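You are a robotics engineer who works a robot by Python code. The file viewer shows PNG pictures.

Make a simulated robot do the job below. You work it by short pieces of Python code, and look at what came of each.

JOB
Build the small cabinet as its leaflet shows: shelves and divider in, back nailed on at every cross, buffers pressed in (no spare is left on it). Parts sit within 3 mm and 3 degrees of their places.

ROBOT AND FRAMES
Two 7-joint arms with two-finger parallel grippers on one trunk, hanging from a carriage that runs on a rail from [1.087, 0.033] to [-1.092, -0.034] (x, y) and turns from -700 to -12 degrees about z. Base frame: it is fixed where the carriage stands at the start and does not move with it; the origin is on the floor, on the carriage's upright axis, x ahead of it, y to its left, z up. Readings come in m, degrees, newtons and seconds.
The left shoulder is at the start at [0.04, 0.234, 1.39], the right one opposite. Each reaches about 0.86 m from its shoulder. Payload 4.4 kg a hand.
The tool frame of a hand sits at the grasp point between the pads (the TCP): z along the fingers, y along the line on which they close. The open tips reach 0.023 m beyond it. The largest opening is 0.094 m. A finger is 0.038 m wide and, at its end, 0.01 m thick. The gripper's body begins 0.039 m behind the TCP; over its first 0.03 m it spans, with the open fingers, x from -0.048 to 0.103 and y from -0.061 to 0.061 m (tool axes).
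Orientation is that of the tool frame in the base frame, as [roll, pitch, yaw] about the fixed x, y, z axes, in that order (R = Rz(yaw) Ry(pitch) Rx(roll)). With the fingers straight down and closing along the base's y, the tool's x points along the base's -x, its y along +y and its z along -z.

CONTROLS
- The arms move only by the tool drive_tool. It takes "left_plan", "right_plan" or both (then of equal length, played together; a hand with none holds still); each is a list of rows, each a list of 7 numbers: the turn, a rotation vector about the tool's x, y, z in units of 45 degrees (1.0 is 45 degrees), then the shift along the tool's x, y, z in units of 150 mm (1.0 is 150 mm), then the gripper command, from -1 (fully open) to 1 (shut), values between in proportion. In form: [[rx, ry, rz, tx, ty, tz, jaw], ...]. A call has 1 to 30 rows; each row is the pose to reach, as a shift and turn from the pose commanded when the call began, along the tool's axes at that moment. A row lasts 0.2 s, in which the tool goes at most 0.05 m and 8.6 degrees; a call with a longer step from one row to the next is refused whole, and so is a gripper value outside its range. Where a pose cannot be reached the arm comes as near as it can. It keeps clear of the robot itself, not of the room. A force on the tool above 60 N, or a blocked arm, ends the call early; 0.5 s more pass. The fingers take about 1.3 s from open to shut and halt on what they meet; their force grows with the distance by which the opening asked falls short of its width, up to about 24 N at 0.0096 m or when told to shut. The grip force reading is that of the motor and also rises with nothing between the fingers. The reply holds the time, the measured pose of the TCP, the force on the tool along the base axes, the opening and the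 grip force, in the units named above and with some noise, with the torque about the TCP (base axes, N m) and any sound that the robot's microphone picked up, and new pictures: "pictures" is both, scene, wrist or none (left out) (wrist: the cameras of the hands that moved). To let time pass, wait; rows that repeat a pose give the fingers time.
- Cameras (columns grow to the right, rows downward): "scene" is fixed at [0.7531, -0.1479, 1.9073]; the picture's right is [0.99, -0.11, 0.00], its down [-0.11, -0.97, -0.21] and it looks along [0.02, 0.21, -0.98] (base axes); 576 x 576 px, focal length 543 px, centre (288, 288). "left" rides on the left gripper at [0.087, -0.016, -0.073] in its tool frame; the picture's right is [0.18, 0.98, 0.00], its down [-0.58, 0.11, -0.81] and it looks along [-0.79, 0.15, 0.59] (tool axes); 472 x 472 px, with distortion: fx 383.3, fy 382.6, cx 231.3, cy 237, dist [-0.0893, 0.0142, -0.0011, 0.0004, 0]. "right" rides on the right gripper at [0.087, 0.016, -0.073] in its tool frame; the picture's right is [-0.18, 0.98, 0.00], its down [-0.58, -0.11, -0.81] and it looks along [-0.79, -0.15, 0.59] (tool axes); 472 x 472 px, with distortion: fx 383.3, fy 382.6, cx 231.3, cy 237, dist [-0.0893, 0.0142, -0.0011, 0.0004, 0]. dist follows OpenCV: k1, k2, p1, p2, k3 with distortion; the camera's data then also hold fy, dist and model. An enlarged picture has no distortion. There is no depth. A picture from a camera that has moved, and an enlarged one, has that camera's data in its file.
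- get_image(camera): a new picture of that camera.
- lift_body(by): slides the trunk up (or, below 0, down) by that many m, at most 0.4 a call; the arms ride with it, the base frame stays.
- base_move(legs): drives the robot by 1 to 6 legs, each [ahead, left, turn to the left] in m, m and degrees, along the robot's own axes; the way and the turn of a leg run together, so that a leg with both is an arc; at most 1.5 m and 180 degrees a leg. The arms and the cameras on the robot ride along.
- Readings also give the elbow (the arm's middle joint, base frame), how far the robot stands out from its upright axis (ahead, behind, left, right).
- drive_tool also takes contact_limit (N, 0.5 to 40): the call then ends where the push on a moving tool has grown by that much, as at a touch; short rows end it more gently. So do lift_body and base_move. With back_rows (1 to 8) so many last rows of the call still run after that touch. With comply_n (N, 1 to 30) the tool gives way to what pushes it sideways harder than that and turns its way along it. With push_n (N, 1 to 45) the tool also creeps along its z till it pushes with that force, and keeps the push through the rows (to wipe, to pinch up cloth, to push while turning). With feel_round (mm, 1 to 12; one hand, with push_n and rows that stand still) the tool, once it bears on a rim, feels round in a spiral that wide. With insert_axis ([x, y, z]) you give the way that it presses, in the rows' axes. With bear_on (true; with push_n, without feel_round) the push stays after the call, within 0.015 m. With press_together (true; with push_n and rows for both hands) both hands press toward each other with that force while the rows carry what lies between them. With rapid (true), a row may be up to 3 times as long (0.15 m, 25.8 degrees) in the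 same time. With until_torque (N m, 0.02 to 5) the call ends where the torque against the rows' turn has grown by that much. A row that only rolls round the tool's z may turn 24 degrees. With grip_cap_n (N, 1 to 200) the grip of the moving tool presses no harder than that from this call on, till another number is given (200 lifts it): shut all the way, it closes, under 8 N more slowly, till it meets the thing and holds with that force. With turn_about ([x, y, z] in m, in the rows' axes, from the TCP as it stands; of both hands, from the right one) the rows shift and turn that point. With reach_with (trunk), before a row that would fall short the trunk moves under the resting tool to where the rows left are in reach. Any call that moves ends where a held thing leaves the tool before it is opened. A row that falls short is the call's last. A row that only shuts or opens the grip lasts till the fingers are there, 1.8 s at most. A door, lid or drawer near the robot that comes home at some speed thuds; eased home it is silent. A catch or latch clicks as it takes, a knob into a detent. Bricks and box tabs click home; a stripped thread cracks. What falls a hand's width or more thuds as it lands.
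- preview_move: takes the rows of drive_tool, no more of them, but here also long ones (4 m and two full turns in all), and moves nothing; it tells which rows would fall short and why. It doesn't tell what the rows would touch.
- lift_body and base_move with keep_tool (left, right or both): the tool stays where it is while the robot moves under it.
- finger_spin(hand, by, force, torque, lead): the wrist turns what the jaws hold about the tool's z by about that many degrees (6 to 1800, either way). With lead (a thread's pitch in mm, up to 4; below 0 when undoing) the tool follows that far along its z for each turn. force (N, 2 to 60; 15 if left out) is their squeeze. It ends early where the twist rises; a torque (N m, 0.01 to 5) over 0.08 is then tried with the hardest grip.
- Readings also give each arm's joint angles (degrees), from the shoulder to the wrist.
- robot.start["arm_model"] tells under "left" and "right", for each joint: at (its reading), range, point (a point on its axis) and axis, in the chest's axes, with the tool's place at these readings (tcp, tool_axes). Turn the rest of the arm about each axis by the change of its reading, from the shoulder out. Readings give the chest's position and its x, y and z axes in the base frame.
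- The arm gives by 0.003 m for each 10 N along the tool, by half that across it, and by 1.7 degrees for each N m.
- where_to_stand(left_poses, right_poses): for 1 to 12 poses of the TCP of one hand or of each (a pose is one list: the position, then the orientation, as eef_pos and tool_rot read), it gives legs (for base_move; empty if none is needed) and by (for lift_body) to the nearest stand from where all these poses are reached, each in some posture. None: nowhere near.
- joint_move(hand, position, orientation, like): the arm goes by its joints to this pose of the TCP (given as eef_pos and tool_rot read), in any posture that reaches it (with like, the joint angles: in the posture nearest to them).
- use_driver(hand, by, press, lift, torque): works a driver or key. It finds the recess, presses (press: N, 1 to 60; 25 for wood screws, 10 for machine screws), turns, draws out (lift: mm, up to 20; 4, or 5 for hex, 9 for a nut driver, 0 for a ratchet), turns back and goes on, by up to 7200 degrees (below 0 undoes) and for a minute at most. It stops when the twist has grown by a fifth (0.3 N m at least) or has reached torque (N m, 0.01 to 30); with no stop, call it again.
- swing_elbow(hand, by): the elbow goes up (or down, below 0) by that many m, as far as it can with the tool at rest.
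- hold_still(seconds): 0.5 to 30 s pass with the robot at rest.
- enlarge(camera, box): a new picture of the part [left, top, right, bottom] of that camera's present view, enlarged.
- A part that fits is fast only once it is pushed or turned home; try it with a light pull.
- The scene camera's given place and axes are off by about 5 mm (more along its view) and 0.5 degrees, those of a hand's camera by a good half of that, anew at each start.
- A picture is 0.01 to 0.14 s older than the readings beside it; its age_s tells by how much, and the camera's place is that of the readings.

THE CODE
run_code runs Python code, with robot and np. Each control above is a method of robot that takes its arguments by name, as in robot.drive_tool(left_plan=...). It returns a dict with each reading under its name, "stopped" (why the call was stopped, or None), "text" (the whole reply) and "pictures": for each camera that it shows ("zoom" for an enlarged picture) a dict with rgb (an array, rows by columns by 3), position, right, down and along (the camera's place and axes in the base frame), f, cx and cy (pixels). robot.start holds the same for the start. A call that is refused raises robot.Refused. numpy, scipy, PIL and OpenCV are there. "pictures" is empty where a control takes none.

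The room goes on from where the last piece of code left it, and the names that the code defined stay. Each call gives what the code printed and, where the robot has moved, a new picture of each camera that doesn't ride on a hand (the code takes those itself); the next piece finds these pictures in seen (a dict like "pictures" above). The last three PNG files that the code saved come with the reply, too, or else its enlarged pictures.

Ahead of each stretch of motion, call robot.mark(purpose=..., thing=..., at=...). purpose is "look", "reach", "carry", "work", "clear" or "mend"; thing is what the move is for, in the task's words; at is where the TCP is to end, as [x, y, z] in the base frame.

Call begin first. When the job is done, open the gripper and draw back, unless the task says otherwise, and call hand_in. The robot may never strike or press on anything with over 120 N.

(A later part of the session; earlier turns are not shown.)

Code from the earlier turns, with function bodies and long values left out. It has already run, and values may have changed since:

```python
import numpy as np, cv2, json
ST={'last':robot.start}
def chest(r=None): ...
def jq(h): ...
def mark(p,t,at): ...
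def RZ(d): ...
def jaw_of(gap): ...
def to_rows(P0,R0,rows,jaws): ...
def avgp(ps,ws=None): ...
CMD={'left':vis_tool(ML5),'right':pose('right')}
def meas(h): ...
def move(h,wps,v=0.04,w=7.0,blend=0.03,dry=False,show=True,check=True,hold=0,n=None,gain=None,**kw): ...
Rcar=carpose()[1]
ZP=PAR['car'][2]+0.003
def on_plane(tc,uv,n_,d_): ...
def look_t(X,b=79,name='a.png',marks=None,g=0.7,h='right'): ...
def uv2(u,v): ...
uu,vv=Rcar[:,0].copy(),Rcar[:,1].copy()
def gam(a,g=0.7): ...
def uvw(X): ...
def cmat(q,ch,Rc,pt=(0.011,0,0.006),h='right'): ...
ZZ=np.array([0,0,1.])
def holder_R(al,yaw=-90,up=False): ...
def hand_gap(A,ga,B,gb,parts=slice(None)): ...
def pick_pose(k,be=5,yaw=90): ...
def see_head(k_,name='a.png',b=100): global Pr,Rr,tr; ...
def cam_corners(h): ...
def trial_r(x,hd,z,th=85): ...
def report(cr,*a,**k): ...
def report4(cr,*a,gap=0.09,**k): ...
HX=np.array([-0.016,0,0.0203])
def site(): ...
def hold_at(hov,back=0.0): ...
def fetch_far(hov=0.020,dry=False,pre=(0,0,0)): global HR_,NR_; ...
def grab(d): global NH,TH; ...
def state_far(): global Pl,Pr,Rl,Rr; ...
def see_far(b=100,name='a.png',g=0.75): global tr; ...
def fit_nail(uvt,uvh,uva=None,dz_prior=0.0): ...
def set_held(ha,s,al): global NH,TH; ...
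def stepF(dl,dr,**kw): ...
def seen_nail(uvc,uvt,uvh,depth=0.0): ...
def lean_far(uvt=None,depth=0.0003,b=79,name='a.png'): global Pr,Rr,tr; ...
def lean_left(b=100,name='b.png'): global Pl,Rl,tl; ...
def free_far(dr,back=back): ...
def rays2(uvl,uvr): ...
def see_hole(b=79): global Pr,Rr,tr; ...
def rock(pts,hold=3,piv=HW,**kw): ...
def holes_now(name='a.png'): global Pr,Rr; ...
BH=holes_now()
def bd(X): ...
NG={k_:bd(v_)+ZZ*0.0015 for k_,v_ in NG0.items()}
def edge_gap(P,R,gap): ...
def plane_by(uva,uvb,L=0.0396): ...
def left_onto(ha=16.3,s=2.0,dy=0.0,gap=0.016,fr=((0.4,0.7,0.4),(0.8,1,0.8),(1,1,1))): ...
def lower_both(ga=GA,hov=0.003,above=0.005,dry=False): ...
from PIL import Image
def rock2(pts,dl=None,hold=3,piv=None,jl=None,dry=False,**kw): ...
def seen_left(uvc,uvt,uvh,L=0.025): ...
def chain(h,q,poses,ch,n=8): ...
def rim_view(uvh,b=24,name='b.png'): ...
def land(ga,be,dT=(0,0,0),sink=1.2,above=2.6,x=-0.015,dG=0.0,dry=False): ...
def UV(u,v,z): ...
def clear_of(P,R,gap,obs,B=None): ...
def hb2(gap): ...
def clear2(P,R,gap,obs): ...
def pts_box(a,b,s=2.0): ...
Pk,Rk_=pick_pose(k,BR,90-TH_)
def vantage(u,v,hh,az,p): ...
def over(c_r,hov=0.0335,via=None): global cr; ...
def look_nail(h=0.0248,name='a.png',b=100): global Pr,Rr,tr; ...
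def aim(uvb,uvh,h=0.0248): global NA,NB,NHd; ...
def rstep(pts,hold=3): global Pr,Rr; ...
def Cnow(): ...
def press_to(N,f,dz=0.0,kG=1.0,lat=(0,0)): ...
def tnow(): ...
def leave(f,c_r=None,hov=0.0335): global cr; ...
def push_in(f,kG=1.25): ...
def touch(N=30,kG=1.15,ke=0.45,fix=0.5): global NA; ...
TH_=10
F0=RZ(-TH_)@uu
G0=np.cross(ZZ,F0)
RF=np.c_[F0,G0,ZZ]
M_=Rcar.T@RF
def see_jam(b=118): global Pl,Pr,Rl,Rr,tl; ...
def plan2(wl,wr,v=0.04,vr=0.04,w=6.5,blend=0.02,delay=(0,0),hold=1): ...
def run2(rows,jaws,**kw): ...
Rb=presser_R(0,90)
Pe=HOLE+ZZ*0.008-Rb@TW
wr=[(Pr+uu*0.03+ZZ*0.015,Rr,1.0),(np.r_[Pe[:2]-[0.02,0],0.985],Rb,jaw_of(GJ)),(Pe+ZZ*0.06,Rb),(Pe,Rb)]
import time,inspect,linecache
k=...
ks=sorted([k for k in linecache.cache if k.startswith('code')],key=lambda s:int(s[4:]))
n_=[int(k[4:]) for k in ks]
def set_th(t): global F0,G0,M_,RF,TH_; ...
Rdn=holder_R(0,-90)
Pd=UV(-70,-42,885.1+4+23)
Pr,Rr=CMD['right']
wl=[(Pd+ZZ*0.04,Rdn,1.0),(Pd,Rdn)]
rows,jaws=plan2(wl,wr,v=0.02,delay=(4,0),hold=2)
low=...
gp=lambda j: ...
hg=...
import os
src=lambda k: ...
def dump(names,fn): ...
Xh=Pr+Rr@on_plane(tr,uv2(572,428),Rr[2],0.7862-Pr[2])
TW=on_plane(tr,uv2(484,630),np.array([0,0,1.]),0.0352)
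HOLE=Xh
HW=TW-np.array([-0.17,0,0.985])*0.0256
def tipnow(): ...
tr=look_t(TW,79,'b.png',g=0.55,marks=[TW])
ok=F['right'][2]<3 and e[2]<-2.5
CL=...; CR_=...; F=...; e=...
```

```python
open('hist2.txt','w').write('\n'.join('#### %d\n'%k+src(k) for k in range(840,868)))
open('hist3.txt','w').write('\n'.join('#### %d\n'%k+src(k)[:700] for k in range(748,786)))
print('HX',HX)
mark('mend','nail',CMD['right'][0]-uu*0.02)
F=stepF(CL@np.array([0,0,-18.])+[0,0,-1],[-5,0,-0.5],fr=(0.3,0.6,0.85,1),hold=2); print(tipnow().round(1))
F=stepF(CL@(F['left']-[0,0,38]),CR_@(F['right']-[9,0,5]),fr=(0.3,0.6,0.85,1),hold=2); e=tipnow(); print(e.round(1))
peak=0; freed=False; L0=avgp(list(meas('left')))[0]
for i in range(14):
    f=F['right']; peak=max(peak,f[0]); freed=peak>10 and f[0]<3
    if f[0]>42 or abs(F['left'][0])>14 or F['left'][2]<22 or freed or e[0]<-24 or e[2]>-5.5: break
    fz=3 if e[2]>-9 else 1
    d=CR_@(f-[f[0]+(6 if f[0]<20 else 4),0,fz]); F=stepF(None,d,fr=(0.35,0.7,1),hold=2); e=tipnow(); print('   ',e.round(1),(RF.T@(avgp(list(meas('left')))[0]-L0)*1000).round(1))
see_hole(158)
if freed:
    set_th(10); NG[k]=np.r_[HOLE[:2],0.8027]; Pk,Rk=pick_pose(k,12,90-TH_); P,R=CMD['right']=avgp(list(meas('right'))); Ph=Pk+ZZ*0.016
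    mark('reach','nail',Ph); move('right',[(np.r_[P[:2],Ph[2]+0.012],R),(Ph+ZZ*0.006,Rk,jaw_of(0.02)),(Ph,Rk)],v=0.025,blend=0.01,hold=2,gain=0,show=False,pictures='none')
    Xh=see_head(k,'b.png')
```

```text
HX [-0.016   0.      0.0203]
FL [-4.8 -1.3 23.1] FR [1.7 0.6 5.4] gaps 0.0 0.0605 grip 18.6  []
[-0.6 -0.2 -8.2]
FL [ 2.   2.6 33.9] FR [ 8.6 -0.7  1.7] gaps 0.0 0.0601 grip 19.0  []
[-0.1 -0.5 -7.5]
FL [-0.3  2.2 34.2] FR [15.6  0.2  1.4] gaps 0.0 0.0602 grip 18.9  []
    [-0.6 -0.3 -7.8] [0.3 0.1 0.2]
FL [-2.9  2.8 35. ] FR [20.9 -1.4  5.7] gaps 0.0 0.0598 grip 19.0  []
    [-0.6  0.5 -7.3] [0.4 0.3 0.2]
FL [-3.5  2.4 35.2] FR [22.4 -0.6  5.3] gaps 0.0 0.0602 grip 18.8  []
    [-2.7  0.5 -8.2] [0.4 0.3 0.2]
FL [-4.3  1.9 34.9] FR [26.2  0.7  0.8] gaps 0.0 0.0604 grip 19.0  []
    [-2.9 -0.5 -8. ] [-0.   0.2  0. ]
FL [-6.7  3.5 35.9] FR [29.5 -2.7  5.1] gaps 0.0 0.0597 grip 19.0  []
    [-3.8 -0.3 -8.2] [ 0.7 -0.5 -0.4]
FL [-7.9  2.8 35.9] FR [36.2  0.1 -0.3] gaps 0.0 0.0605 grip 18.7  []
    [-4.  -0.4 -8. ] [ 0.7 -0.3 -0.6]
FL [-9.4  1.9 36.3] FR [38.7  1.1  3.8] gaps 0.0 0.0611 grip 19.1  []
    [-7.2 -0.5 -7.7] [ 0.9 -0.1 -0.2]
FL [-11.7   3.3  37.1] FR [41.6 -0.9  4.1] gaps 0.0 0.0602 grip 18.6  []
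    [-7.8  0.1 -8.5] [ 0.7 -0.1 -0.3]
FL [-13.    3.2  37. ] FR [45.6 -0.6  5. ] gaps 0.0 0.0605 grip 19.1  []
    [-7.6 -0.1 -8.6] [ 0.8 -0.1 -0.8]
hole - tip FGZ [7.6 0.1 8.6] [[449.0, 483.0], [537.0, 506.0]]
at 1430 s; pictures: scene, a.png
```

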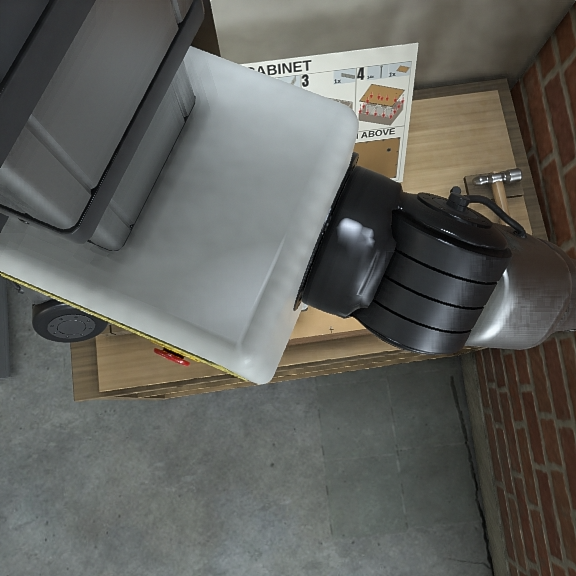

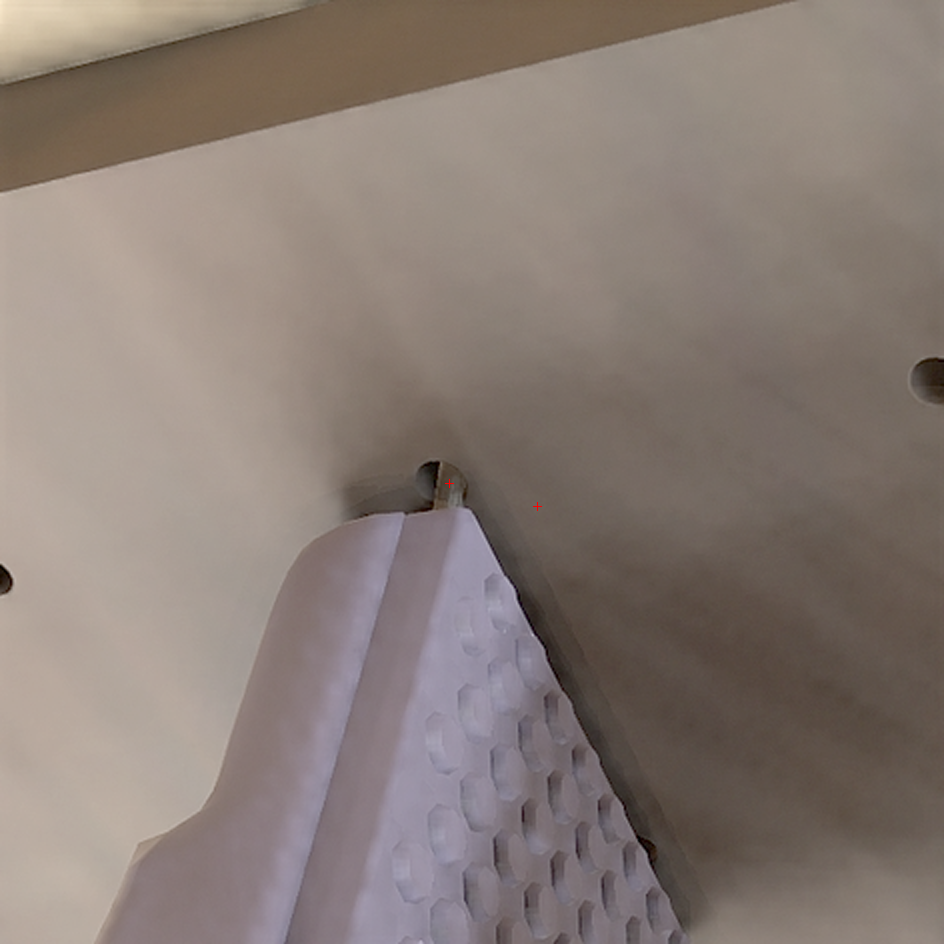

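View /workdir/runs/start0/hist3.txt

```text
     1	#### 748
     2	mark('mend','nail',CMD['left'][0])
     3	r=grip('left',jaw_of(0.014),1,pictures='none') if False else None
     4	P,R=CMD['left']; j=jaw_of(0.014); d=np.array([1.5,-0.3,0.0])*0.001
     5	r=robot.drive_tool(left_plan=[[0,0,0,0,0,0,j]]+[[0,0,0,*(d/0.15),j]]*3,pictures='none'); upd(r,False); JAW['left']=j; CMD['left']=(P+R@d,R)
     6	print(r['left_finger_gap'],r['right_finger_gap'],r.get('left_mean force'),r.get('right_mean force'),r['time_s']); see_brought()
     7	#### 749
     8	HR_=HR_+NR_*0.0005
     9	grab((0,0,0))
    10	#### 750
    11	PP=np.array([-0.0155,GP/2+0.0026,0.023]); GL=0.088
    12	TH=TH+NH*0.0002
    13	def lower_both(ga=28.6,th=45.5,hov=0.0025,above=0.007,dry=False):
    14	    Rh=holder_R(ga,-90-th); Pl,Rl=CMD['left']; Pr,Rr=CMD['right']; El=Rl@err('left')
    15	    Pe=site()+ZZ*hov-Rh@TH; n=Rh@NH; H=site()+ZZ*hov-n*0.0262; Pp=H-Rpress@(PP+[0.001,0,above])
    16	    print('lean',np.degrees(np.arccos(-n[2])).round(1),'edge when down',round(edge_gap(Pe-ZZ*hov+vv*(0.0013-DV),Rh,0.002)*1000,1),'leaf',np.round(leaf_gap(Pe-ZZ*hov,Rh),4))
    17	    up=-(Rr@NR_); P1=Pr+up*0.007+F0*0.003
    18	    wr=[(P1,Rr,jaw_of(0.03)),(np.r_[Pp[:2]+F0[:2]*0.007,P1[2]],slerp(Rr,Rpress,0.15),jaw_of(GL)),(Pp,Rpress)]
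    19	    wl=[(Pe-El*0.5,Rh)]
    20	    a=[CMD['left']]*2+[x[:2] for x in
    21	#### 751
    22	lower_both()
    23	ims=[robot.get_image(camera=h)['pictures'][h]['rgb'] for h in ('left','right')]
    24	Image.fromarray(np.hstack(ims)).resize((1888,944),Image.BICUBIC).save('b.png')
    25	#### 752
    26	c,T,Hd=state_far()
    27	ap=[Rr.T@(Pl+Rl@np.array([-0.019,y,z])-Pr) for y,z in ((0.0009,0.023),(-0.0009,0.023),(0.0045,0.023),(0.0045,0.013))]
    28	print((proj(tr,ap)*2+.5).round(0).tolist())
    29	from scipy.optimize import least_squares
    30	def fit_nail(uvt,uvh,uva=None,dz_prior=0.0):
    31	    """offset of the left hand as the right camera sees it, then the nail in the left hand"""
    32	    def px(X): return proj(tr,[Rr.T@(X-Pr)])[0]*2+.5
    33	    A=Pl+Rl@np.array([-0.019,0,0.023]); out=[]
    34	    for dz in (0,-1,-2):
    35	        s=least_squares(lambda p:px(A+RF@np.array([p[0],p[1],dz])*0.001)-uva,[0,0]); D=RF@np.array([*s.x,dz])*0.001
    36	        def nail(p):
    37	            n=np.array([np.sin(p[1]),0,np.cos(p[1])]); f=np.array([-n[2],0,n[
    38	#### 753
    39	def set_held(ha,s,al):
    40	    global TH,NH
    41	    a=np.radians(al); NH=np.array([np.sin(a),0,np.cos(a)]); TH=np.array([-0.019,0,0.023])+NH*ha*0.001-np.array([-NH[2],0,NH[0]])*s*0.001
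    42	set_held(15.0,0.7,42.4); PP=np.array([-0.014,GP/2+0.0026,0.023])
    43	M_=Rcar.T@RF
    44	def stepF(dl,dr,**kw):
    45	    cv=lambda d: None if d is None else np.array(d,float)@M_.T
    46	    import io,contextlib
    47	    with contextlib.redirect_stdout(io.StringIO()): F=step2(cv(dl),cv(dr),**kw)
    48	    F={h:M_.T@F[h] for h in F}; r=ST['last']
    49	    print('FL',F['left'].round(1),'FR',F['right'].round(1),'gaps',r['left_finger_gap'],r['right_finger_gap'],'grip',r['left_grasp_force'],r['stopped'] or '',[l for l in r['text'].split('\n') if 'sound' in l.lo
    50	#### 754
    51	def seen_nail(uvc,uvt,uvh,depth=0.0):
    52	    """cross, point on the back and head centre in the right camera's last enlargement"""
    53	    Cw=Pr+Rr@on_plane(tr,uv2(*uvc),Rr[2],ZP-Pr[2]); Tw=Pr+Rr@on_plane(tr,uv2(*uvt),Rr[2],ZP-Pr[2])
    54	    o,d=ray(tr,*uv2(*uvh)); o=Pr+Rr@o; d=Rr@d; d/=np.linalg.norm(d); L=0.0262-depth; b_=(Tw-o)@d; t=b_-np.sqrt(max(0,L*L-np.linalg.norm(o+d*b_-Tw)**2)); Hw=o+d*t
    55	    e=RF.T@(Hw-Tw); print('point - cross FG',(RF.T@(Tw-Cw)*1000).round(1)[:2],'uv',(Rcar.T@(Tw-Cw)*1000).round(1)[:2],'lean F,G',np.degrees(np.arctan2(e[:2],e[2])).round(1),'head in right',(Rr.T@(Hw-Pr)*1000).round(1),'cross - model',(RF.T@(Cw-cross_xyz(*cr))*1000).round(1)); return Cw,Tw,Hw
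    56	Cw,Tw,Hw=seen_nail
    57	#### 755
    58	Cw,Tw,Hw=seen_nail((380,240),(362,246),(516,736),0.0003)
    59	Hr=Rr.T@(Hw-Pr); d=RF.T@(Rr@(Hr-PP))*1000; print('finger to head',d.round(1))
    60	Cr=RF.T@cmat(jq('right'),*chest(),pt=PP)@RF; print(Cr.round(2))
    61	mark('work','nail',CMD['right'][0]+RF@d*0.001)
    62	j=jaw_of(GP)
    63	r=robot.drive_tool(right_plan=[[0,0,0,0,0,0,j]],pictures='none'); upd(r,False); JAW['right']=j; print(r['right_finger_gap'],r['right_contact_force'])
    64	see_far(79,'b.png')
    65	F=stepF(None,[(d[0],d[1],d[2]*0.4),(d[0],d[1],d[2]*0.85),(d[0]-0.1,d[1],d[2]-0.8),(d[0]-0.3,d[1]-0.2,d[2]-2.0),(d[0]-0.5,d[1]-0.3,d[2]-2.8)],hold=3)
    66	see_far(79)
    67	#### 756
    68	HP=np.array([-0.0131,0.0406,0.023])
    69	def lean_far(uvt=None,depth=0.0003,b=79,name='a.png'):
    70	    """lean of the pinned nail from the cross as the right camera sees it; the head stays at HP under the finger"""
    71	    global tr,Pr,Rr
    72	    Pr,Rr=avgp(list(meas('right'))); H=Pr+Rr@HP; Xt=Rr.T@(np.r_[H[:2]-F0[:2]*0.002,ZP]-Pr); tr=look_t(Xt+Rr.T@[0,0,0.006],b,None,g=0.75,h='right')
    73	    t0=dict(tr); t0['rgb']=tr['rgb0']; uv,sc=cross_centre(t0,proj(tr,Xt)[0]); out=None; h=0.0262-depth
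    74	    for _ in range(3):
    75	        X=on_plane(tr,uv,Rr[2],Rr[2]@HP-h); e=RF.T@(Rr@(HP-X))-TOFF; h=np.sqrt((0.0262-depth)**2-e[0]**2-e[1]**2)
    76	    show_t(tr,[X,HP],name); print('cross px',(uv*2+.5).round(0),round(sc,2),'head - po
    77	#### 757
    78	def lean_left(b=100,name='b.png'):
    79	    global Pl,Rl,tl
    80	    Pl,Rl=avgp(list(meas('left'))); c=site(); mk=[Rl.T@(x-Pl) for x in (c,c+ZZ*0.0262,c+ZZ*0.019)]
    81	    tl=look_t((mk[0]+mk[1])/2,b,name,g=0.6,marks=mk,h='left'); print('left marks',(proj(tl,mk)*2+.5).round(0).tolist())
    82	back=np.array([-12,-3,12.])
    83	A=(CMD['left'][0]+RF@back*0.001,CMD['left'][1]); B=(avgp(list(meas('right')))[0]+RF@np.array([-5,-1.5,-7])*0.001,Rpress)
    84	print('gap at the end',round(hand_gap(A,0.014,B,GP)*1000,1),np.round(leaf_gap(*A),4))
    85	def free_far(dr,back=back):
    86	    j=jaw_of(0.009); mark('clear','nail',CMD['left'][0]+RF@back*0.001)
    87	    r=robot.drive_tool(left_plan=[[0,0,0,0,0,0,j]],pictures='none'); upd(r,False); JAW['left
    88	#### 758
    89	mark('work','nail',CMD['right'][0]+[0,0,-0.008])
    90	F=stepF(None,(-0.8,-0.5,-3.3),fr=(0.4,0.8,1),hold=3); e=lean_far(); lean_left()
    91	#### 759
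    92	F=stepF(None,[(-0.8,-0.1,-0.8),(-0.6,-0.3,-3.0),(-0.2,-0.5,-5.0),(0.0,-0.5,-6.2)],hold=3); e=lean_far(depth=0.0015); lean_left()
    93	#### 760
    94	F=stepF(None,(0.2,1.5,-1.2),fr=(0.4,0.8,1),hold=3); e=lean_far(depth=0.0072); lean_left()
    95	#### 761
    96	mark('mend','nail',CMD['right'][0]+[0,0,0.010])
    97	f=F['right']; d=Cr@(f-np.array([0,0,3.0])); print(d.round(1))
    98	F=stepF(None,d,fr=(0.25,0.5,0.75,1),hold=3); lean_left(name='a.png')
    99	print('head z',((avgp(list(meas('right')))[0]+CMD['right'][1]@HP)[2]-ZP)*1000)
   100	#### 762
   101	F=stepF(None,(1.5,0,6.0),fr=(0.4,0.8,1),hold=2); lean_left(name='a.png')
   102	Pr,Rr=avgp(list(meas('right'))); tr=look_t(HP+Rr.T@[0,0,-0.012],79,'b.png',g=0.75,marks=[HP,HP+Rr.T@[0,0,-0.017]],h='right')
   103	#### 763
   104	def rays2(uvl,uvr):
   105	    o1,d1=ray(tl,*uv2(*uvl)); o1=Pl+Rl@o1; d1=Rl@d1; o2,d2=ray(tr,*uv2(*uvr)); o2=Pr+Rr@o2; d2=Rr@d2
   106	    t=np.linalg.lstsq(np.c_[d1,-d2],o2-o1,rcond=None)[0]; a,b=o1+d1*t[0],o2+d2*t[1]; return a,b
   107	a,b=rays2((498,306),(419,395)); print('miss',((a-b)*1000).round(1),'tip in right',(Rr.T@(b-Pr)*1000).round(1))
   108	for L in (0.0170,0.0176,0.018): print((on_plane(tr,uv2(419,395),np.array([0,0,1.]),0.023+L)*1000).round(1))
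   109	TW=on_plane(tr,uv2(419,395),np.array([0,0,1.]),0.023+0.0174)
   110	kh=(1,1); HOLE=NG[kh]-ZZ*0.0167; Rb=presser_R(6,90-TH_); Pe=HOLE+ZZ*0.008-Rb@TW
   111	P,R=CMD['right']
   112	wr=[(P+ZZ*0.035+F0*0.012,R),(np.r_[Pe[:2]+[-0.015,0.01],0.965],Rb),(Pe+ZZ*0.05,Rb),(Pe,Rb)]
   113	rows=make_path
   114	#### 764
   115	TW=np.array([-0.0118,0.0409,0.0406]); Pe=HOLE+ZZ*0.007-Rb@TW
   116	wr=[(P+ZZ*0.042+F0*0.012,R),(np.r_[Pe[:2]+[-0.015,0.01],0.973],Rb),(Pe+ZZ*0.05,Rb),(Pe,Rb)]
   117	rows=make_path(P,R,wr,0.04,7,0.016); rows+=[rows[-1]]*2
   118	mark('mend','nail',Pe); r=robot.drive_tool(right_plan=to_rows(P,R,rows,[JAW['right']]*len(rows)),pictures='none'); upd(r,False); CMD['right']=rows[-1][:2]; print(r['stopped'],r['right_contact_force'],(err()*1000).round(1))
   119	def see_hole(b=79):
   120	    global Pr,Rr,tr
   121	    Pr,Rr=avgp(list(meas('right'))); Xo=Rr.T@(HOLE-Pr); tr=look_t((Xo+TW)/2,b,'a.png',g=0.55,marks=[Xo,TW]); print('hole - tip FGZ',(RF.T@(HOLE-Pr-Rr@TW)*1000).round(1),(proj(tr,[Xo,TW])*2+.5).round(0).tolist())
   122	see_hole()
   123	Image
   124	#### 765
   125	for dz in (0,0.001,0.0017):
   126	    Xo=on_plane(tr,uv2(481,486),Rr[2],HOLE[2]+dz-Pr[2]); print(dz,(RF.T@(Rr@(Xo-TW))*1000).round(1),(RF.T@(Pr+Rr@Xo-HOLE)*1000).round(1))
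   127	Xo=on_plane(tr,uv2(481,486),Rr[2],HOLE[2]+0.0013-Pr[2]); HOLE=Pr+Rr@Xo; d=RF.T@(Rr@(Xo-TW))*1000
   128	F=stepF(None,[(d[0]*0.8,d[1]*0.8,d[2]*0.3),(d[0],d[1],d[2]*0.7),(d[0],d[1],d[2])],hold=3); see_hole(60)
   129	#### 766
   130	F=stepF(None,[(-0.3,0,-1.5),(-0.4,0,-3.5),(-0.4,0,-6),(-0.4,0,-8)],hold=3,contact_limit=5); see_hole(79)
   131	#### 767
   132	CMD['right']=(avgp(list(meas('right')))[0],Rb)
   133	F=stepF(None,[(0,-1.0,0),(0,-1.4,-0.8),(0,-1.4,-2.2),(0,-1.2,-4),(0,-1.2,-6)],hold=3,contact_limit=7); see_hole(79)
   134	#### 768
   135	F=stepF(None,[(0.5,0,-1.5),(2.5,0,-1.8),(5,-0.4,-1.8),(8,-0.8,-1.8),(11,-1.2,-1.8),(13,-1.5,-1.8)],hold=3); see_hole(118)
   136	#### 769
   137	F=stepF(None,[(2,-0.3,0.6),(4,-0.6,1.2),(6,-0.9,1.8),(8,-1.2,2.4)],hold=3); see_hole(118)
   138	#### 770
   139	F=stepF(None,[(1.2,0.6,0.3),(2.5,1.2,0.6),(4,1.5,1.0)],hold=4); see_hole(118)
   140	#### 771
   141	F=stepF(None,[(0.5,0,0.8),(1.0,0,1.6),(1.5,0,2.4),(2.0,0,3.0)],hold=4); see_hole(118)
   142	#### 772
   143	F=stepF(None,[(0.8,0,-0.4),(1.6,0,-0.8),(2.4,0,-1.1),(3.2,0,-1.3)],hold=4); see_hole(118); print(ST['last']['right_wrist_torque'])
   144	#### 773
   145	F=stepF(None,[(1,0,-0.2),(2,0,-0.4),(3,0,-0.5),(4,0,-0.6)],hold=4); see_hole(118); print((RF.T@np.array(ST['last']['right_wrist_torque'])).round(2))
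   146	#### 774
   147	F=stepF(None,[(1.2,0,-0.4),(2.4,0,-0.7),(3.6,0,-0.9),(5,0,-1.0)],hold=4); see_hole(118); print((RF.T@np.array(ST['last']['right_wrist_torque'])).round(2))
   148	#### 775
   149	Pr,Rr=avgp(list(meas('right'))); print((err()*1000).round(1))
   150	tr=look_t(np.array([-0.026,0.041,0.035]),50,'a.png',g=0.55,marks=[[-0.019,0.038,0.023],[-0.019,0.041,0.023]])
   151	Image.fromarray(gam(robot.get_image(camera='right')['pictures']['right']['rgb'],0.7)).resize((944,944),Image.BICUBIC).save('b.png')
   152	print(Pr[2]-HOLE[2],tr['position'])
   153	#### 776
   154	TW0=TW.copy(); TW=on_plane(tr,uv2(440,675),np.array([0,0,1.]),0.035); print((TW*1000).round(1))
   155	mark('mend','nail',CMD['right'][0]-F0*0.019)
   156	F=stepF(None,[(-5,0.5,0),(-11,1.2,-0.2),(-16,1.5,-0.8),(-18.5,1.5,-1.8)],hold=3); see_hole(60)
   157	#### 777
   158	F=stepF(None,[(-0.6,0.8,-0.3),(-1.6,0.8,-1.5),(-2.8,0.8,-2.4),(-6,1.2,-2.9),(-10,1.8,-3.1),(-14,2.4,-3.2),(-18,2.8,-3.2),(-21,3.0,-3.2)],hold=3); see_hole(79); print((RF.T@np.array(ST['last']['right_wrist_torque'])).round(2))
   159	#### 778
   160	F=stepF(None,[(-1.5,0.2,0.8),(-3.5,0.4,1.6),(-5.5,0.6,2.4),(-7,0.8,3.0)],hold=3); see_hole(79); print((RF.T@np.array(ST['last']['right_wrist_torque'])).round(2))
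   161	#### 779
   162	F=stepF(None,[(-2,0.3,-0.6),(-4,0.5,-1.3),(-6,0.5,-2.0),(-7.5,0.4,-2.6)],hold=3); see_hole(79); print((RF.T@np.array(ST['last']['right_wrist_torque'])).round(2))
   163	#### 780
   164	HW=np.array([-0.0138,0.041,0.0160]); TW=TW0.copy()
   165	def rock(pts,hold=3,piv=HW,**kw):
   166	    """rows of (F,G,Z in mm, pitch in deg) about the nail's head"""
   167	    P,R=CMD['right']; X=P+R@piv; rows=[]
   168	    for p_ in pts:
   169	        Rn=rotv(G0,p_[3])@R; rows.append((X+RF@np.array(p_[:3])*0.001-Rn@piv,Rn))
   170	    rows+=[rows[-1]]*hold
   171	    r=robot.drive_tool(right_plan=to_rows(P,R,rows,[JAW['right']]*len(rows)),pictures='none',**kw); upd(r,False); CMD['right']=rows[-1]
   172	    Pm,Rm=avgp(list(meas('right'))); F=RF.T@np.array(r.get('right_mean force',r['right_contact_force']))
   173	    print('F',F.round(1),'M',(RF.T@np.array(r['right_wrist_torque'])).round(2),'head - hole',(RF.T@(Pm+Rm@HW-HOLE)*1000).round(1),'pitch',
   174	#### 781
   175	F=rock([(4,1.2,-0.8,-0.5),(8,1.2,-1.4,-1),(12,0.8,-1.8,-1.5),(16,0.3,-2.1,-2),(20,-0.2,-2.3,-2.5),(23,-0.6,-2.4,-3)]); see_hole(79)
   176	#### 782
   177	F=rock([(3,-0.4,0.8,0),(6,-0.8,1.6,0),(9,-1.2,2.2,0),(12,-1.6,2.6,0)]); see_hole(79)
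   178	#### 783
   179	s1=robot.get_image(camera='scene')['pictures']['scene']
   180	z1=robot.enlarge(camera='scene',box=[330,20,576,266])['pictures']['zoom']['rgb']
   181	s0=robot.start['pictures']['scene']['rgb']
   182	a=cv2.resize(s0[20:266,330:576],(800,800),interpolation=cv2.INTER_CUBIC); b=cv2.resize(z1,(800,800),interpolation=cv2.INTER_AREA)
   183	Image.fromarray(np.hstack([a,b])).save('b.png')
   184	def holes_now(name='a.png'):
   185	    global Pr,Rr
   186	    Pr,Rr=avgp(list(meas('right'))); Xs=[]; ims=[]
   187	    for dk in ((0,1),(1,1),(-1,1)):
   188	        W=BH+uu*0.028*dk[1]-vv*0.028*dk[0]; t=tzoom('right',Rr.T@(W-Pr),79); g=cv2.GaussianBlur(t['rgb'].astype(np.float32).mean(2),(0,0),2); bg=cv2.GaussianBlur(g,(0,0),30); m=(g<bg*0.62).astype(np.uint8)
   189	   
   190	#### 784
   191	r=ST['last']; print(r['left_contact_force'],r.get('left_mean force'),r['left_wrist_torque'],(Rcar.T@CMD['left'][1]@err('left')*1000).round(1))
   192	Image.fromarray(gam(robot.get_image(camera='left')['pictures']['left']['rgb'],0.8)).resize((944,944),Image.BICUBIC).save('a.png')
   193	print(r['text'][-600:])
   194	#### 785
   195	F=rock([(0,-0.6,-2,0),(0.5,-1.3,-4.2,0),(3,-2,-5.3,0),(7,-2.7,-5.4,0),(10,-3.2,-5.4,0)],hold=2); BH=holes_now(None or 'a.png')
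   196	F=rock([(0,0,0,2.5),(0,0,0,5),(0,0,0,7)],hold=2,piv=np.array([-0.015,0.041,0.023])); BH=holes_now()
```

View /workdir/runs/start0/hist2.txt

```text
     1	#### 840
     2	F=unload({h:M_@F[h] for h in F},12); STARTED.append(cr); lean_left(100)
     3	for f in (hand_boxes,box_pts,cam_corners,Rpit,left_giving,see_given,meet):
     4	    try: print(inspect.getsource(f))
     5	    except Exception as e: print(f)
     6	print(list(OBS), {k_:(uvw(v_[0]).round(0).tolist(),(np.array(v_[2])*1000).round(0).tolist()) for k_,v_ in OBS.items()})
     7	idx=[k_ for k_ in ks if re.search(r'\bLH\b',''.join(linecache.cache['code%d'%k_][2]))]; print(idx)
     8	#### 841
     9	print(inspect.getsource(uvw))
    10	def UV(u,v,z): return np.r_[(C0+Rcar@np.array([u,v,0])*0.001)[:2],z*0.001]
    11	print(uvw(UV(210,-65,773)))
    12	def clear_of(P,R,gap,obs,B=None):
    13	    X=P+(box_pts(hand_boxes(gap)) if B is None else B)@R.T; Q=(X-np.r_[C0[:2],0])@Rcar*1000; out={}
    14	    for nm,(a,b) in obs.items():
    15	        e=np.maximum(np.array(a)-Q,Q-np.array(b)); d=np.where((e>0).any(1),np.linalg.norm(np.maximum(e,0),axis=1),e.max(1)); out[nm]=round(float(d.min()),1)
    16	    return out
    17	OB={'car':((-180,-130,700),(180,130,885.1)),'blk':((232,-136,700),(344,-24,786)),'n10':((244,-68,700),(248,-64,803)),'n00':((244,-40,700),(248,-36,803)),
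    18	    'c2':((170.5,-44,700),(174.5,-40,910)),'c3':((170.5,-124.5,700),(174.5,-120.5,907))}
    19	Bp=box_pts(hand_boxes(0.009)); n0=(LT-LH); n0[2]=0; n0/=np.linalg.norm(n0); res=[]
    20	for cam in (-1,1):
    21	  for dl in (-25,-15,-8,0,8,15,25):
    22	    n=RZ(dl)@n0
    23	    for th in range(10,70,5):
    24	      for ro in (-6,0,6):
    25	        t=np.radians(th); z=-n*np.sin(t)-ZZ*np.cos(t); x=cam*(n*np.cos(t)-ZZ*np.sin(t)); R=np.c_[x,np.cross(z,x),z]; R=rotv(n,ro)@R
    26	        for a in (4,8,12,16,20):
    27	            X=LH+n0*a*0.001; X[2]=ZB+0.0003; P=X-R@[cam*0.019,0,0.023]; o=clear_of(P,R,0.009,OB,Bp)
    28	            low=((P+Bp[Bp[:,2]<-0.02]@R.T)[:,2].min()-ZB)*1000
    29	            res.append((cam,dl,th,ro,a,o,low))
    30	for name,keys in (('now',list(OB)),('later',['car','blk','n00'])):
    31	    rs=sorted(res,key=lambda r:-min(min(r[5][k_] for k_ in keys),r[6]))
    32	    print(name)
    33	    for r in rs[:8]: print(r)
    34	    print(' straight only')
    35	    for r in [r for r in rs if abs(r[1])<=8 and r[3]==0][:5]: print(r)
    36	#### 842
    37	def hb2(gap):
    38	    g=gap/2
    39	    B=[((-0.019,g,0.005),(0.019,g+0.0105,0.023)),((-0.019,-g-0.0105,0.005),(0.019,-g,0.023)),((-0.019,g,-0.015),(0.019,g+0.013,0.005)),((-0.019,-g-0.013,-0.015),(0.019,-g,0.005)),((-0.019,-g-0.02,-0.039),(0.019,g+0.02,-0.015)),
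    40	       ((-0.03,-0.061,-0.069),(0.03,0.061,-0.039)),((-0.049,-0.018,-0.095),(-0.03,0.018,-0.039)),((0.03,-0.02,-0.1),(0.105,0.04,-0.047)),((-0.035,-0.045,-0.15),(0.035,0.045,-0.069))]
    41	    return [(np.array(a),np.array(b)) for a,b in B]
    42	def clear2(P,R,gap,obs):
    43	    """exact-ish: obstacle surface points against the hand's boxes"""
    44	    out={}
    45	    for nm,X in obs.items():
    46	        Q=(X-P)@R; best=(9,0)
    47	        for i,(a,b) in enumerate(hb2(gap)):
    48	            e=np.maximum(a-Q,Q-b); d=np.where((e>0).any(1),np.linalg.norm(np.maximum(e,0),axis=1),e.max(1)).min()
    49	            if d<best[0]: best=(d,i)
    50	        out[nm]=(round(float(best[0])*1000,1),best[1])
    51	    return out
    52	def pts_box(a,b,s=2.0):
    53	    G=np.stack(np.meshgrid(*[np.linspace(a[i],b[i],max(2,int((b[i]-a[i])/s)+1)) for i in range(3)],indexing='ij'),-1).reshape(-1,3); return np.array([UV(*g) for g in G])
    54	OP={'car':np.vstack([pts_box((180,-130,790),(180.01,20,885),3),pts_box((150,-130,885),(180,20,885.01),4)]),'blk':np.vstack([pts_box((232,-136,786),(232.01,-24,786.01),1),pts_box((232,-136,786),(330,-24,786.01),6)]),
    55	    'n10':pts_box((244.3,-67.8,790),(247.9,-64.2,803)),'n00':pts_box((244.5,-39.8,790),(248.1,-36.2,803)),'c2':pts_box((170.7,-43.8,886),(174.3,-40.2,910)),'c3':pts_box((170.7,-124.3,886),(174.3,-120.7,907))}
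    56	res=[]
    57	for dl in (15,20,25,30,35,40,45,55):
    58	    n=RZ(dl)@n0
    59	    for th in (36,39,42,45,48,51):
    60	        t=np.radians(th); z=-n*np.sin(t)-ZZ*np.cos(t); x=-(n*np.cos(t)-ZZ*np.sin(t)); R=np.c_[x,np.cross(z,x),z]
    61	        for a in (1,4,7):
    62	            X=LH+n0*a*0.001; X[2]=ZB+0.0002; P=X-R@[-0.019,0,0.023]; o=clear2(P,R,0.009,OP); res.append((dl,th,a,o))
    63	for name,keys in (('now',list(OP)),('later',['car','blk','n00'])):
    64	    print(name)
    65	    for dl in (15,20,25,30,35,40,45,55):
    66	        rs=sorted([r for r in res if r[0]==dl],key=lambda r:-min(r[3][k_][0] for k_ in keys)); print(rs[0]); 
    67	        rs=[r for r in rs if r[2]==4]; print('   ',rs[0])
    68	print(''.join(linecache.cache['code272'][2]))
    69	#### 843
    70	k=(1,0)
    71	OP2={k_:v_ for k_,v_ in OP.items() if k_ not in('n10','blk')}; OP2['car']=np.vstack([OP['car'],pts_box((150,-130,790),(180,-129.99,885),4)])
    72	for yaw in (43,52,60,75,90):
    73	    Pk,Rk_=pick_pose(k,BR,yaw); o=[clear2(Pk+ZZ*z,Rk_,0.018,OP2) for z in np.arange(0,0.15,0.01)]
    74	    print(yaw,{k_:min(x[k_] for x in o) for k_ in OP2}); chain('right',jq('right'),[CMD['right'],(Pk+ZZ*0.14,Rk_),(Pk,Rk_)],chest())
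    75	seq=[]
    76	for k_ in ks:
    77	    s_=''.join(linecache.cache['code%d'%k_][2]); m=re.findall(r'\bk=\((\d),(\d)\)',s_)
    78	    if m and k_<290: seq.append((k_,m))
    79	print(seq)
    80	#### 844
    81	cr=(-0.09,0.1225); k=(1,0); Pk,Rk_=pick_pose(k,BR,90-TH_); Pw,Rw=hold_at(0.024,0.010); print(np.round(leaf_gap(Pw,Rw),4))
    82	for h in CMD: CMD[h]=avgp(list(meas(h)))
    83	Pl,Rl=CMD['left']; Pr,Rr=CMD['right']
    84	wl=[(Pw,Rw,jaw_of(0.016))]
    85	wr=[(np.r_[Pr[:2]+[0.004,-0.003],0.966],Rr,JAW['right']),(np.r_[Pk[:2]+[0.008,-0.004],0.962],Rk_,jaw_of(0.018)),(Pk+ZZ*0.06+[0.004,0,0],Rk_),(Pk+ZZ*0.014,Rk_)]
    86	rows=make_path(*CMD['right'],wr,0.04,5,0.02); print([(round(min((x[0]+x[1]@[s_*0.019,0,0.023])[2] for s_ in (1,-1))*1000),)+tuple(uvw(x[0])[:2].round(0).tolist()) for x in rows])
    87	o=[clear2(x[0],x[1],0.018,OP2) for x in rows]; g={k_:min(x[k_] for x in o) for k_ in OP2}; print(g)
    88	if min(v_[0] for v_ in g.values())>12:
    89	    mark('reach','nail',Pk)
    90	    r=move2(wl+[wl[-1]],wr+[wr[-1]],v=0.012,vr=0.04,w=5,blend=0.02,gain=0,show=False,pictures='none'); print(r['stopped'],r['right_joint angles'],r['left_contact_force'],(err('left')*1000).round(1))
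    91	    see_head(k)
    92	    Image.fromarray(gam(robot.get_image(camera='right')['pictures']['right']['rgb'],0.7)).resize((944,944),Image.BICUBIC).save('b.png')
    93	#### 845
    94	zb=0.7862; NG[k][2]=zb+0.0165
    95	Xh,Xo,off=head_hole((504,504),(496,229),k); print((RF.T@off*1000).round(1))
    96	o,d=ray(tr,*uv2(504,504)); d=Rr@d/np.linalg.norm(d); print('view',np.degrees(np.arcsin(-d[2])))
    97	# block height from the hole grid in the wide picture
    98	tw=robot.get_image(camera='right')['pictures']['right']
    99	print([k_ for k_ in tw if k_!='rgb'])
   100	t2=look_t(Xh,24,'a.png',g=0.6,marks=[Xh])
   101	Xc=on_plane(tr,uv2(281,835),Rr[2],zb-Pr[2]); print('block corner',uvw(Pr+Rr@Xc),'hole',uvw(Pr+Rr@Xo))
   102	t3=look_t(Rr.T@(LH-Pr),60,'b.png',g=0.7,marks=[Rr.T@(LH-Pr),Rr.T@(LT-Pr)])
   103	#### 846
   104	Hw=Pr+Rr@Xh; R2=rotv(G0,3.0)@Rr; P2=Hw-R2@(HX+[0,Y0,0]); Pc,Rc=CMD['right']; E=Rc@err(); d=P2-Pr+E*0.5; Re=R2@Rr.T@Rc
   105	print((RF.T@d*1000).round(1))
   106	rows=[(Pc+np.r_[d[:2]*a,d[2]*b],slerp(Rc,Re,a)) for a,b in zip((0.7,1,1,1),(0.3,0.75,1,1))]
   107	mark('reach','nail',P2); r=robot.drive_tool(right_plan=to_rows(Pc,Rc,rows,[JAW['right']]*len(rows)),pictures='none'); upd(r,False); CMD['right']=rows[-1]; print(r['right_contact_force'])
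   108	Pr,Rr=avgp(list(meas('right'))); tr=look_t(Rr.T@(Hw-ZZ*0.004-Pr),79,'a.png',g=0.6,marks=[Rr.T@(Hw-Pr)]); print((Rr.T@(Hw-Pr)*1000).round(1),(err()*1000).round(1))
   109	#### 847
   110	for dz in (0.0155,0.016,0.0165):
   111	    NG[k][2]=zb+dz; Xh=on_plane(tr,uv2(459,621),Rr[2],NG[k][2]-Pr[2]); Xo=on_plane(tr,uv2(448,221),Rr[2],zb-Pr[2]); off=Rr@(Xh-Xo); off[2]=0
	< truncated lines 112-124 >
   125	    tips=np.array([uvw(x[0]+x[1]@T_) for x in rows]); print(tips[8:].round(0).tolist(),'gap to left',round(min(hand_gap(CMD['left'],0.016,x[:2],0.003) for x in rows[-6:]),4))
   126	    g=[clear2(x[0],x[1],0.003,OP2) for x in rows]; print({k_:min(x[k_] for x in g) for k_ in OP2})
   127	    mark('carry','nail',Pe); r=robot.drive_tool(right_plan=to_rows(P,R,rows,[1.0]*len(rows)),pictures='none'); upd(r,False); CMD['right']=rows[-1][:2]
   128	    print(len(rows),r['stopped'],r['right_finger_gap'],r['right_contact_force'],'err',(err()*1000).round(1)); see_brought()
   129	#### 849
   130	rim_view((439,819))
   131	#### 850
   132	HR_=HR_-NR_*0.0006; NR_=rotv(np.array([0,1.,0]),22.6)@np.array([0,0,1.]); tip_r=HR_+NR_*0.0262; n_r=NR_
   133	Pl,Rl=avgp(list(meas('left'))); Pr,Rr=avgp(list(meas('right')))
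   134	R2=rotv(G0,9.3)@Rr; P2=Pr+Rr@HR_-R2@HR_
   135	Tl=Rl.T@(P2+R2@tip_r-Pl); nl=Rl.T@R2@n_r; f=np.array([-nl[2],0,nl[0]]); d=(Tl-nl*0.0156+f*0.0005-np.array([-0.019,0,0.023]))*1000; d[1]=(Tl[1]-nl[1]*0.02)*1000-0.5
   136	print('al',np.degrees(np.arctan2(nl[0],nl[2])).round(1),'left move',d.round(1),'gap',round(hand_gap((Pl+Rl@d*0.001,Rl),0.016,(P2,R2),0.003)*1000,1))
   137	Pc,Rc=CMD['right']; X=Pc+Rc@HR_; rr=[(X-rotv(G0,a)@Rc@HR_,rotv(G0,a)@Rc) for a in (3.5,7.5,9.3,9.3,9.3,9.3,9.3)]
   138	Pc2,Rc2=CMD['left']; ll=[(Pc2+Rc2@(d*np.array(w_))*0.001,Rc2) for w_ in ((0.1,0.4,0.1),(0.35,0.8,0.35),(0.7,1,0.7),(0.92,1,0.92),(1,1,1),(1,1,1),(1,1,1))]
   139	mark('reach','nail',ll[-1][0]); r=robot.drive_tool(left_plan=to_rows(Pc2,Rc2,ll,[JAW['left']]*7),right_plan=to_rows(Pc,Rc,rr,[1.0]*7),pictures='none'); upd(r,False); CMD['left']=ll[-1]; CMD['right']=rr[-1]
   140	print(r['left_mean force'],r['right_mean force'],r['right_finger_gap']); see_brought()
   141	#### 851
   142	HR_=HR_+NR_*0.0006
   143	grab((-0.8,-1.2,0.7))
   144	#### 852
   145	set_held(14.9,1.9,40.3); Rpress=presser_R(22.0,90-TH_); lower_both(29.5,dry=True); lower_both(29.5,hov=0.002)
   146	#### 853
   147	mark('carry','nail',Pl-ZZ*0.002)
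   148	F=stepF([(0.6,-0.5,-0.6),(0.8,-0.6,-1.8),(0.8,-0.6,-2.6)],[(-0.5,0,-1.4),(-1.1,0,-2.9),(-1.4,0,-3.7)],hold=3)
   149	see_far(79)
   150	#### 854
   151	Cw,Tw,Hw=seen_nail((492,168),(476,165),(513,854),0.0); print('err',(err()*1000).round(1),'errL',(RF.T@CMD['left'][1]@err('left')*1000).round(1))
   152	#### 855
   153	mark('work','nail',CMD['right'][0]+RF@np.array([-0.001,0,-0.006]))
   154	shut(-0.8,-0.3,0.0)
   155	F=stepF([(0,0,-0.6),(0,0,-0.9),(0,0,-0.9)],[(-0.5,0,-2.0),(-0.8,0,-4.3),(-0.8,-0.2,-6.5)],hold=3)
   156	c,T,Hd=state_far(); print((Rr.T@(Hw-ZZ*0.0003-Pr)*1000).round(1))
   157	#### 856
   158	j=jaw_of(0.011); mark('clear','nail',CMD['left'][0]+RF@np.array([-0.028,-0.006,0.032]))
   159	r=robot.drive_tool(left_plan=[[0,0,0,0,0,0,j]],pictures='none'); upd(r,False); JAW['left']=j; f=RF.T@np.array(r['right_contact_force']); print(r['left_finger_gap'],f.round(1))
   160	dl=[(-3.5,-1,4.5),(-9,-2.5,10),(-16,-4,18),(-23,-5,26),(-28,-6,32)]
   161	pts=[(-0.1,0,-0.1,0),(-0.3,0,-0.2,-0.5),(-0.5,0,-0.3,-3),(-0.7,-0.1,-0.3,-6.5),(-0.9,-0.1,-0.3,-10.5),(-1.1,-0.2,-0.3,-14),(-1.3,-0.3,-0.3,-16.5)]
   162	if f[2]>4.5 and abs(f[0])<3.4:
   163	    F=rock2(pts,dl,jl=jaw_of(0.020),piv=np.array([-0.0145,0,0.023]))
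   164	lean_left(100); t2=look_t(Rl.T@(site()+ZZ*0.025-Pl),24,'a.png',g=0.5,marks=[Rl.T@(site()+ZZ*0.0262-Pl)],h='left')
   165	#### 857
   166	mark('work','nail',CMD['right'][0]+[0,0,-0.008])
   167	print((RF.T@cmat(jq('right'),*chest(),pt=(-0.015,0,0.023))@RF).round(2))
   168	F=stepF(None,(0.8,-2.0,-8.6),fr=(0.25,0.55,0.82,1),hold=3); state_far(); lean_left(100,'a.png'); f=F['right']
   169	if 0.5<f[0]<3.8 and abs(f[1])<1.5 and 20<f[2]<30:
   170	    F=stepF(None,[(0.1,-0.4,-1.8),(0.2,-0.9,-4.0),(0.3,-1.4,-6.3),(0.4,-1.8,-8.4),(0.4,-1.9,-10.2)],hold=3); state_far(); lean_left(100)
   171	#### 858
   172	print(ST['last']['text'])
   173	for h,nm in (('left','a.png'),('right','b.png')):
   174	    Image.fromarray(gam(robot.get_image(camera=h)['pictures'][h]['rgb'],0.7)).resize((944,944),Image.BICUBIC).save(nm)
   175	im=robot.get_image(camera='scene')['pictures']['scene']['rgb']; Image.fromarray(im).resize((1152,1152),Image.LANCZOS).save('c.png')
   176	#### 859
   177	k=(0,0); Pk,Rk_=pick_pose(k,BR,90-TH_); Pw,Rw=hold_at(0.024,0.010)
   178	for h in CMD: CMD[h]=avgp(list(meas(h)))
   179	Pl,Rl=CMD['left']; Pr,Rr=CMD['right']
   180	OP3={k_:v_ for k_,v_ in OP2.items() if k_!='n00'}; OP3['car']=np.vstack([OP3['car'],pts_box((180,20,790),(180.01,60,885),4),pts_box((150,20,885),(180,60,885.01),4)]); OP3['c1']=pts_box((170.7,40.2,886),(174.3,43.8,910)); OP3['f']=np.vstack([pts_box((u-2,120.5,886),(u+2,124.5,904)) for u in (0,90)])
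   181	wl=[(Pw,Rw,jaw_of(0.016))]
   182	wr=[(np.r_[Pr[:2]+[0.006,-0.006],0.966],Rr,JAW['right']),(np.r_[Pk[:2]+[0.008,-0.004],0.962],Rk_,jaw_of(0.018)),(Pk+ZZ*0.06+[0.004,0,0],Rk_),(Pk+ZZ*0.014,Rk_)]
   183	rows=make_path(*CMD['right'],wr,0.04,5,0.02)
   184	o=[clear2(x[0],x[1],0.018,OP3) for x in rows]; g={k_:min(x[k_] for x in o) for k_ in OP3}; print(g,round(min(hand_gap(CMD['left'],0.02,x[:2],0.003) for x in rows[:4]),4))
   185	if min(v_[0] for v_ in g.values())>12:
   186	    mark('mend','nail',Pk)
   187	    r=move2(wl+[wl[-1]],wr+[wr[-1]],v=0.006,vr=0.04,w=5,blend=0.02,gain=0,delay=(4,0),show=False,pictures='none'); print(r['stopped'],r['right_joint angles'],r['left_contact_force'],(err('left')*1000).round(1))
   188	    see_head(k)
   189	    for h,nm in (('left','c.png'),('right','b.png')):
   190	        Image.fromarray(gam(robot.get_image(camera=h)['pictures'][h]['rgb'],0.7)).resize((944,944),Image.BICUBIC).save(nm)
   191	#### 860
   192	zb=0.7862; NG[k][2]=zb+0.0165
   193	Xh,Xo,off=head_hole((489,524),(484,242),k); print((RF.T@off*1000).round(1))
   194	Hw=Pr+Rr@Xh; R2=rotv(G0,2.0)@Rr; P2=Hw-R2@(HX+[0.001,Y0,-0.0006]); Pc,Rc=CMD['right']; E=Rc@err(); d=P2-Pr+E*0.5; Re=R2@Rr.T@Rc
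   195	print((RF.T@d*1000).round(1))
   196	rows=[(Pc+np.r_[d[:2]*a,d[2]*b],slerp(Rc,Re,a)) for a,b in zip((0.7,1,1,1),(0.3,0.75,1,1))]
   197	mark('reach','nail',P2); r=robot.drive_tool(right_plan=to_rows(Pc,Rc,rows,[JAW['right']]*len(rows)),pictures='none'); upd(r,False); CMD['right']=rows[-1]; print(r['right_contact_force'])
   198	Pr,Rr=avgp(list(meas('right'))); tr=look_t(Rr.T@(Hw-ZZ*0.004-Pr),79,'a.png',g=0.6,marks=[Rr.T@(Hw-Pr)]); print((Rr.T@(Hw-Pr)*1000).round(1),(err()*1000).round(1))
   199	#### 861
   200	for dz in (0.0155,0.016,0.0165):
   201	    Xh=on_plane(tr,uv2(486,577),Rr[2],zb+dz-Pr[2]); Xo=on_plane(tr,uv2(477,173),Rr[2],zb-Pr[2]); off=Rr@(Xh-Xo); off[2]=0
   202	    print((Xh*1000).round(1),(RF.T@off*1000).round(1),'size',round(114.8/2*((Xh-tr['position'])@tr['along'])/tr['f']*1000,3),'hole',uvw(Pr+Rr@Xo))
   203	#### 862
   204	P,R=CMD['right']; HR_=np.array([-0.0138,0,0.0199]); NR_=rotv(np.array([0,1.,0]),15)@np.array([0,0,1.]); T_=HR_+NR_*0.0262
   205	Rfetch=presser_R(24.5,90-TH_); Pe=site()+ZZ*0.024-Rfetch@T_
   206	r=shut()
   207	if 0.0015<r['right_finger_gap']<0.003:
   208	    P,R=CMD['right']; o=-F0*0.0036; o2=-F0*0.0032
   209	    P2=np.r_[P[:2]+o2[:2],0.96]; P3=Pe+F0*0.02+ZZ*0.025
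   210	    rows=make_path(P+o2+ZZ*0.02,R,[(P2,R),(np.r_[P2[:2]*0.75+P3[:2]*0.25,0.985],slerp(R,Rfetch,0.3)),(P3,Rfetch),(Pe+F0*0.005+ZZ*0.005,Rfetch),(Pe,Rfetch)],0.04,7,0.016)
   211	    rows=[(P+o*0.7+ZZ*0.0004,R,0),(P+o+ZZ*0.001,R,0),(P+o+ZZ*0.003,R,0),(P+o2+ZZ*0.009,R,0),(P+o2+ZZ*0.02,R,0)]+rows+[rows[-1]]
   212	    tips=np.array([uvw(x[0]+x[1]@T_) for x in rows]); print(tips[7:].round(0).tolist(),'gap to left',round(min(hand_gap(CMD['left'],0.016,x[:2],0.003) for x in rows[-6:]),4))
   213	    g=[clear2(x[0],x[1],0.003,OP3) for x in rows]; print({k_:min(x[k_] for x in g) for k_ in OP3})
   214	    mark('carry','nail',Pe); r=robot.drive_tool(right_plan=to_rows(P,R,rows,[1.0]*len(rows)),pictures='none'); upd(r,False); CMD['right']=rows[-1][:2]
   215	    print(len(rows),r['stopped'],r['right_finger_gap'],r['right_contact_force'],'err',(err()*1000).round(1)); see_brought()
   216	    rim_view(tuple((proj(tl,[Rl.T@(Pr+Rr@HR_-Pl)])[0]*2+.5).tolist()))
   217	#### 863
   218	NR_=rotv(np.array([0,1.,0]),13.7)@np.array([0,0,1.]); tip_r=HR_+NR_*0.0262; n_r=NR_
   219	left_onto(15.8,0.4,0.1)
   220	#### 864
   221	grab((1.0,1.7,0.8))
   222	#### 865
   223	set_held(14.7,2.2,41.0); PP=np.array([-0.0115,0,0.023]); Rpress=presser_R(24.0,90-TH_)
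   224	Rh=holder_R(30,-90-TH_); Pe=site()-Rh@TH; H=site()-Rh@NH*0.0262
   225	for x in (-0.0115,-0.0125,-0.0135): print(x,[round(hand_gap((Pe,Rh),0.001,(H-Rpress@[x,0,0.023],Rpress),0.0,s_)*1000,1) for s_ in (slice(0,2),slice(2,None))])
   226	lower_both(30,hov=0.002)
   227	#### 866
   228	mark('carry','nail',Pl-ZZ*0.002)
   229	F=stepF([(0.7,0,-0.9),(0.9,0,-2.6),(0.9,0,-3.9)],[(-0.3,0.3,-1.2),(-0.8,0.5,-2.6),(-1.1,0.5,-3.4)],hold=3)
   230	see_far(79); print('err',(err()*1000).round(1))
   231	#### 867
   232	Cw,Tw,Hw=seen_nail((463,160),(470,169),(505,845),0.0003)
   233	o,d=ray(tr,*uv2(505,845)); d=Rr@d/np.linalg.norm(d); print('view',np.degrees(np.arcsin(-d[2])))
   234	t2=look_t(Rr.T@(Tw-Pr),24,'b.png',g=0.5,marks=[Rr.T@(Cw-Pr)])
   235	t2=look_t(Rr.T@(Hw-Pr),24,'c.png',g=0.7,marks=[Rr.T@(Hw-Pr)]); print('px per mm',t2['f']*2/((Rr.T@(Hw-Pr)-t2['position'])@t2['along']*1000))
```

```python
mark('mend','nail',CMD['right'][0])
f=F['right']; pit=0; freed=False
for i,tg in enumerate((17,2,19,2,20,2,20)):
    CR_=RF.T@cmat(jq('right'),*chest(),pt=tuple(HW))@RF
    d=CR_@(f-np.array([37 if i<2 else 41,0,-2 if i<2 else -7.])); dp=tg-pit; pit=tg
    f=rock([(*(d*min(1,t*2)),dp*t) for t in np.linspace(0,1,7)[1:]],hold=2,piv=HW); fl=RF.T@np.array(ST['last']['left_contact_force']); print('    left',fl.round(1),[l for l in ST['last']['text'].split('\n') if l.startswith('heard')])
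    Pm,Rm=avgp(list(meas('right'))); hx=(Pm+Rm@HW-HOLE)@F0*1000
    freed=hx<-16 and f[0]<14
    if freed or ST['last']['stopped'] or fl[2]<20 or f[0]<14 or hx<-16: break
see_hole(158)
def to_hover():
    global Xh,Pk,Rk_
    set_th(10); NG[k]=np.r_[HOLE[:2],0.8027]; Pk,Rk_=pick_pose(k,12,90-TH_); P,R=CMD['right']=avgp(list(meas('right'))); Ph=Pk+ZZ*0.016
    mark('reach','nail',Ph); move('right',[(np.r_[P[:2],Ph[2]+0.012],R),(Ph+ZZ*0.006,Rk_,jaw_of(0.018)),(Ph,Rk_)],v=0.025,blend=0.01,hold=2,gain=0,show=False,pictures='none')
    Xh=see_head(k,'b.png')
if freed: to_hover()
Image.fromarray(gam(robot.get_image(camera='right')['pictures']['right']['rgb'],0.7)).resize((944,944),Image.BICUBIC).save('c.png')
```

```text
F [37.9  0.1 -4.9] M [-0.13 -1.14 -1.25] head - hole [-2.8 -0.5 17.9] pitch 13.4 low corner 3.7 
    left [-8.3  1.8 36.1] []
F [30.7  0.4  3.9] M [ 0.15 -0.17 -1.04] head - hole [-7.3  0.1 18.8] pitch 0.6 low corner 5.7 
    left [-6.2  2.6 34.1] []
F [35.2 -0.8 -2.6] M [-0.1  -0.91 -1.07] head - hole [-13.    1.2  19.5] pitch 15.8 low corner 5.4 
    left [-6.   1.9 35.5] []
F [ 0.1  0.1 -0.1] M [ 0.01 -0.01  0.02] head - hole [-46.1   2.1  13.7] pitch 1.8 low corner 0.4 
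    left [ 6.   1.6 32.9] []
hole - tip FGZ [51.3 -2.1 11.3] [[207.0, -35.0], [698.0, 810.0]]
sim 10 rows q [  43.   54. -118.   65.  118.  -22. -120.] elb [ 1.189 -0.065  1.302] err 0.0 0.0 margin 17.0 j 3 {'carcass': (0.033, 'box'), 'nails': (0.039, 'box')}
head in tool [-13.2   0.6  35.6] expected [-13.2   0.6  35.6] dia None err [ 0.6 -0.7  0.4]
at 1440 s; pictures: scene, a.png, b.png, c.png
```

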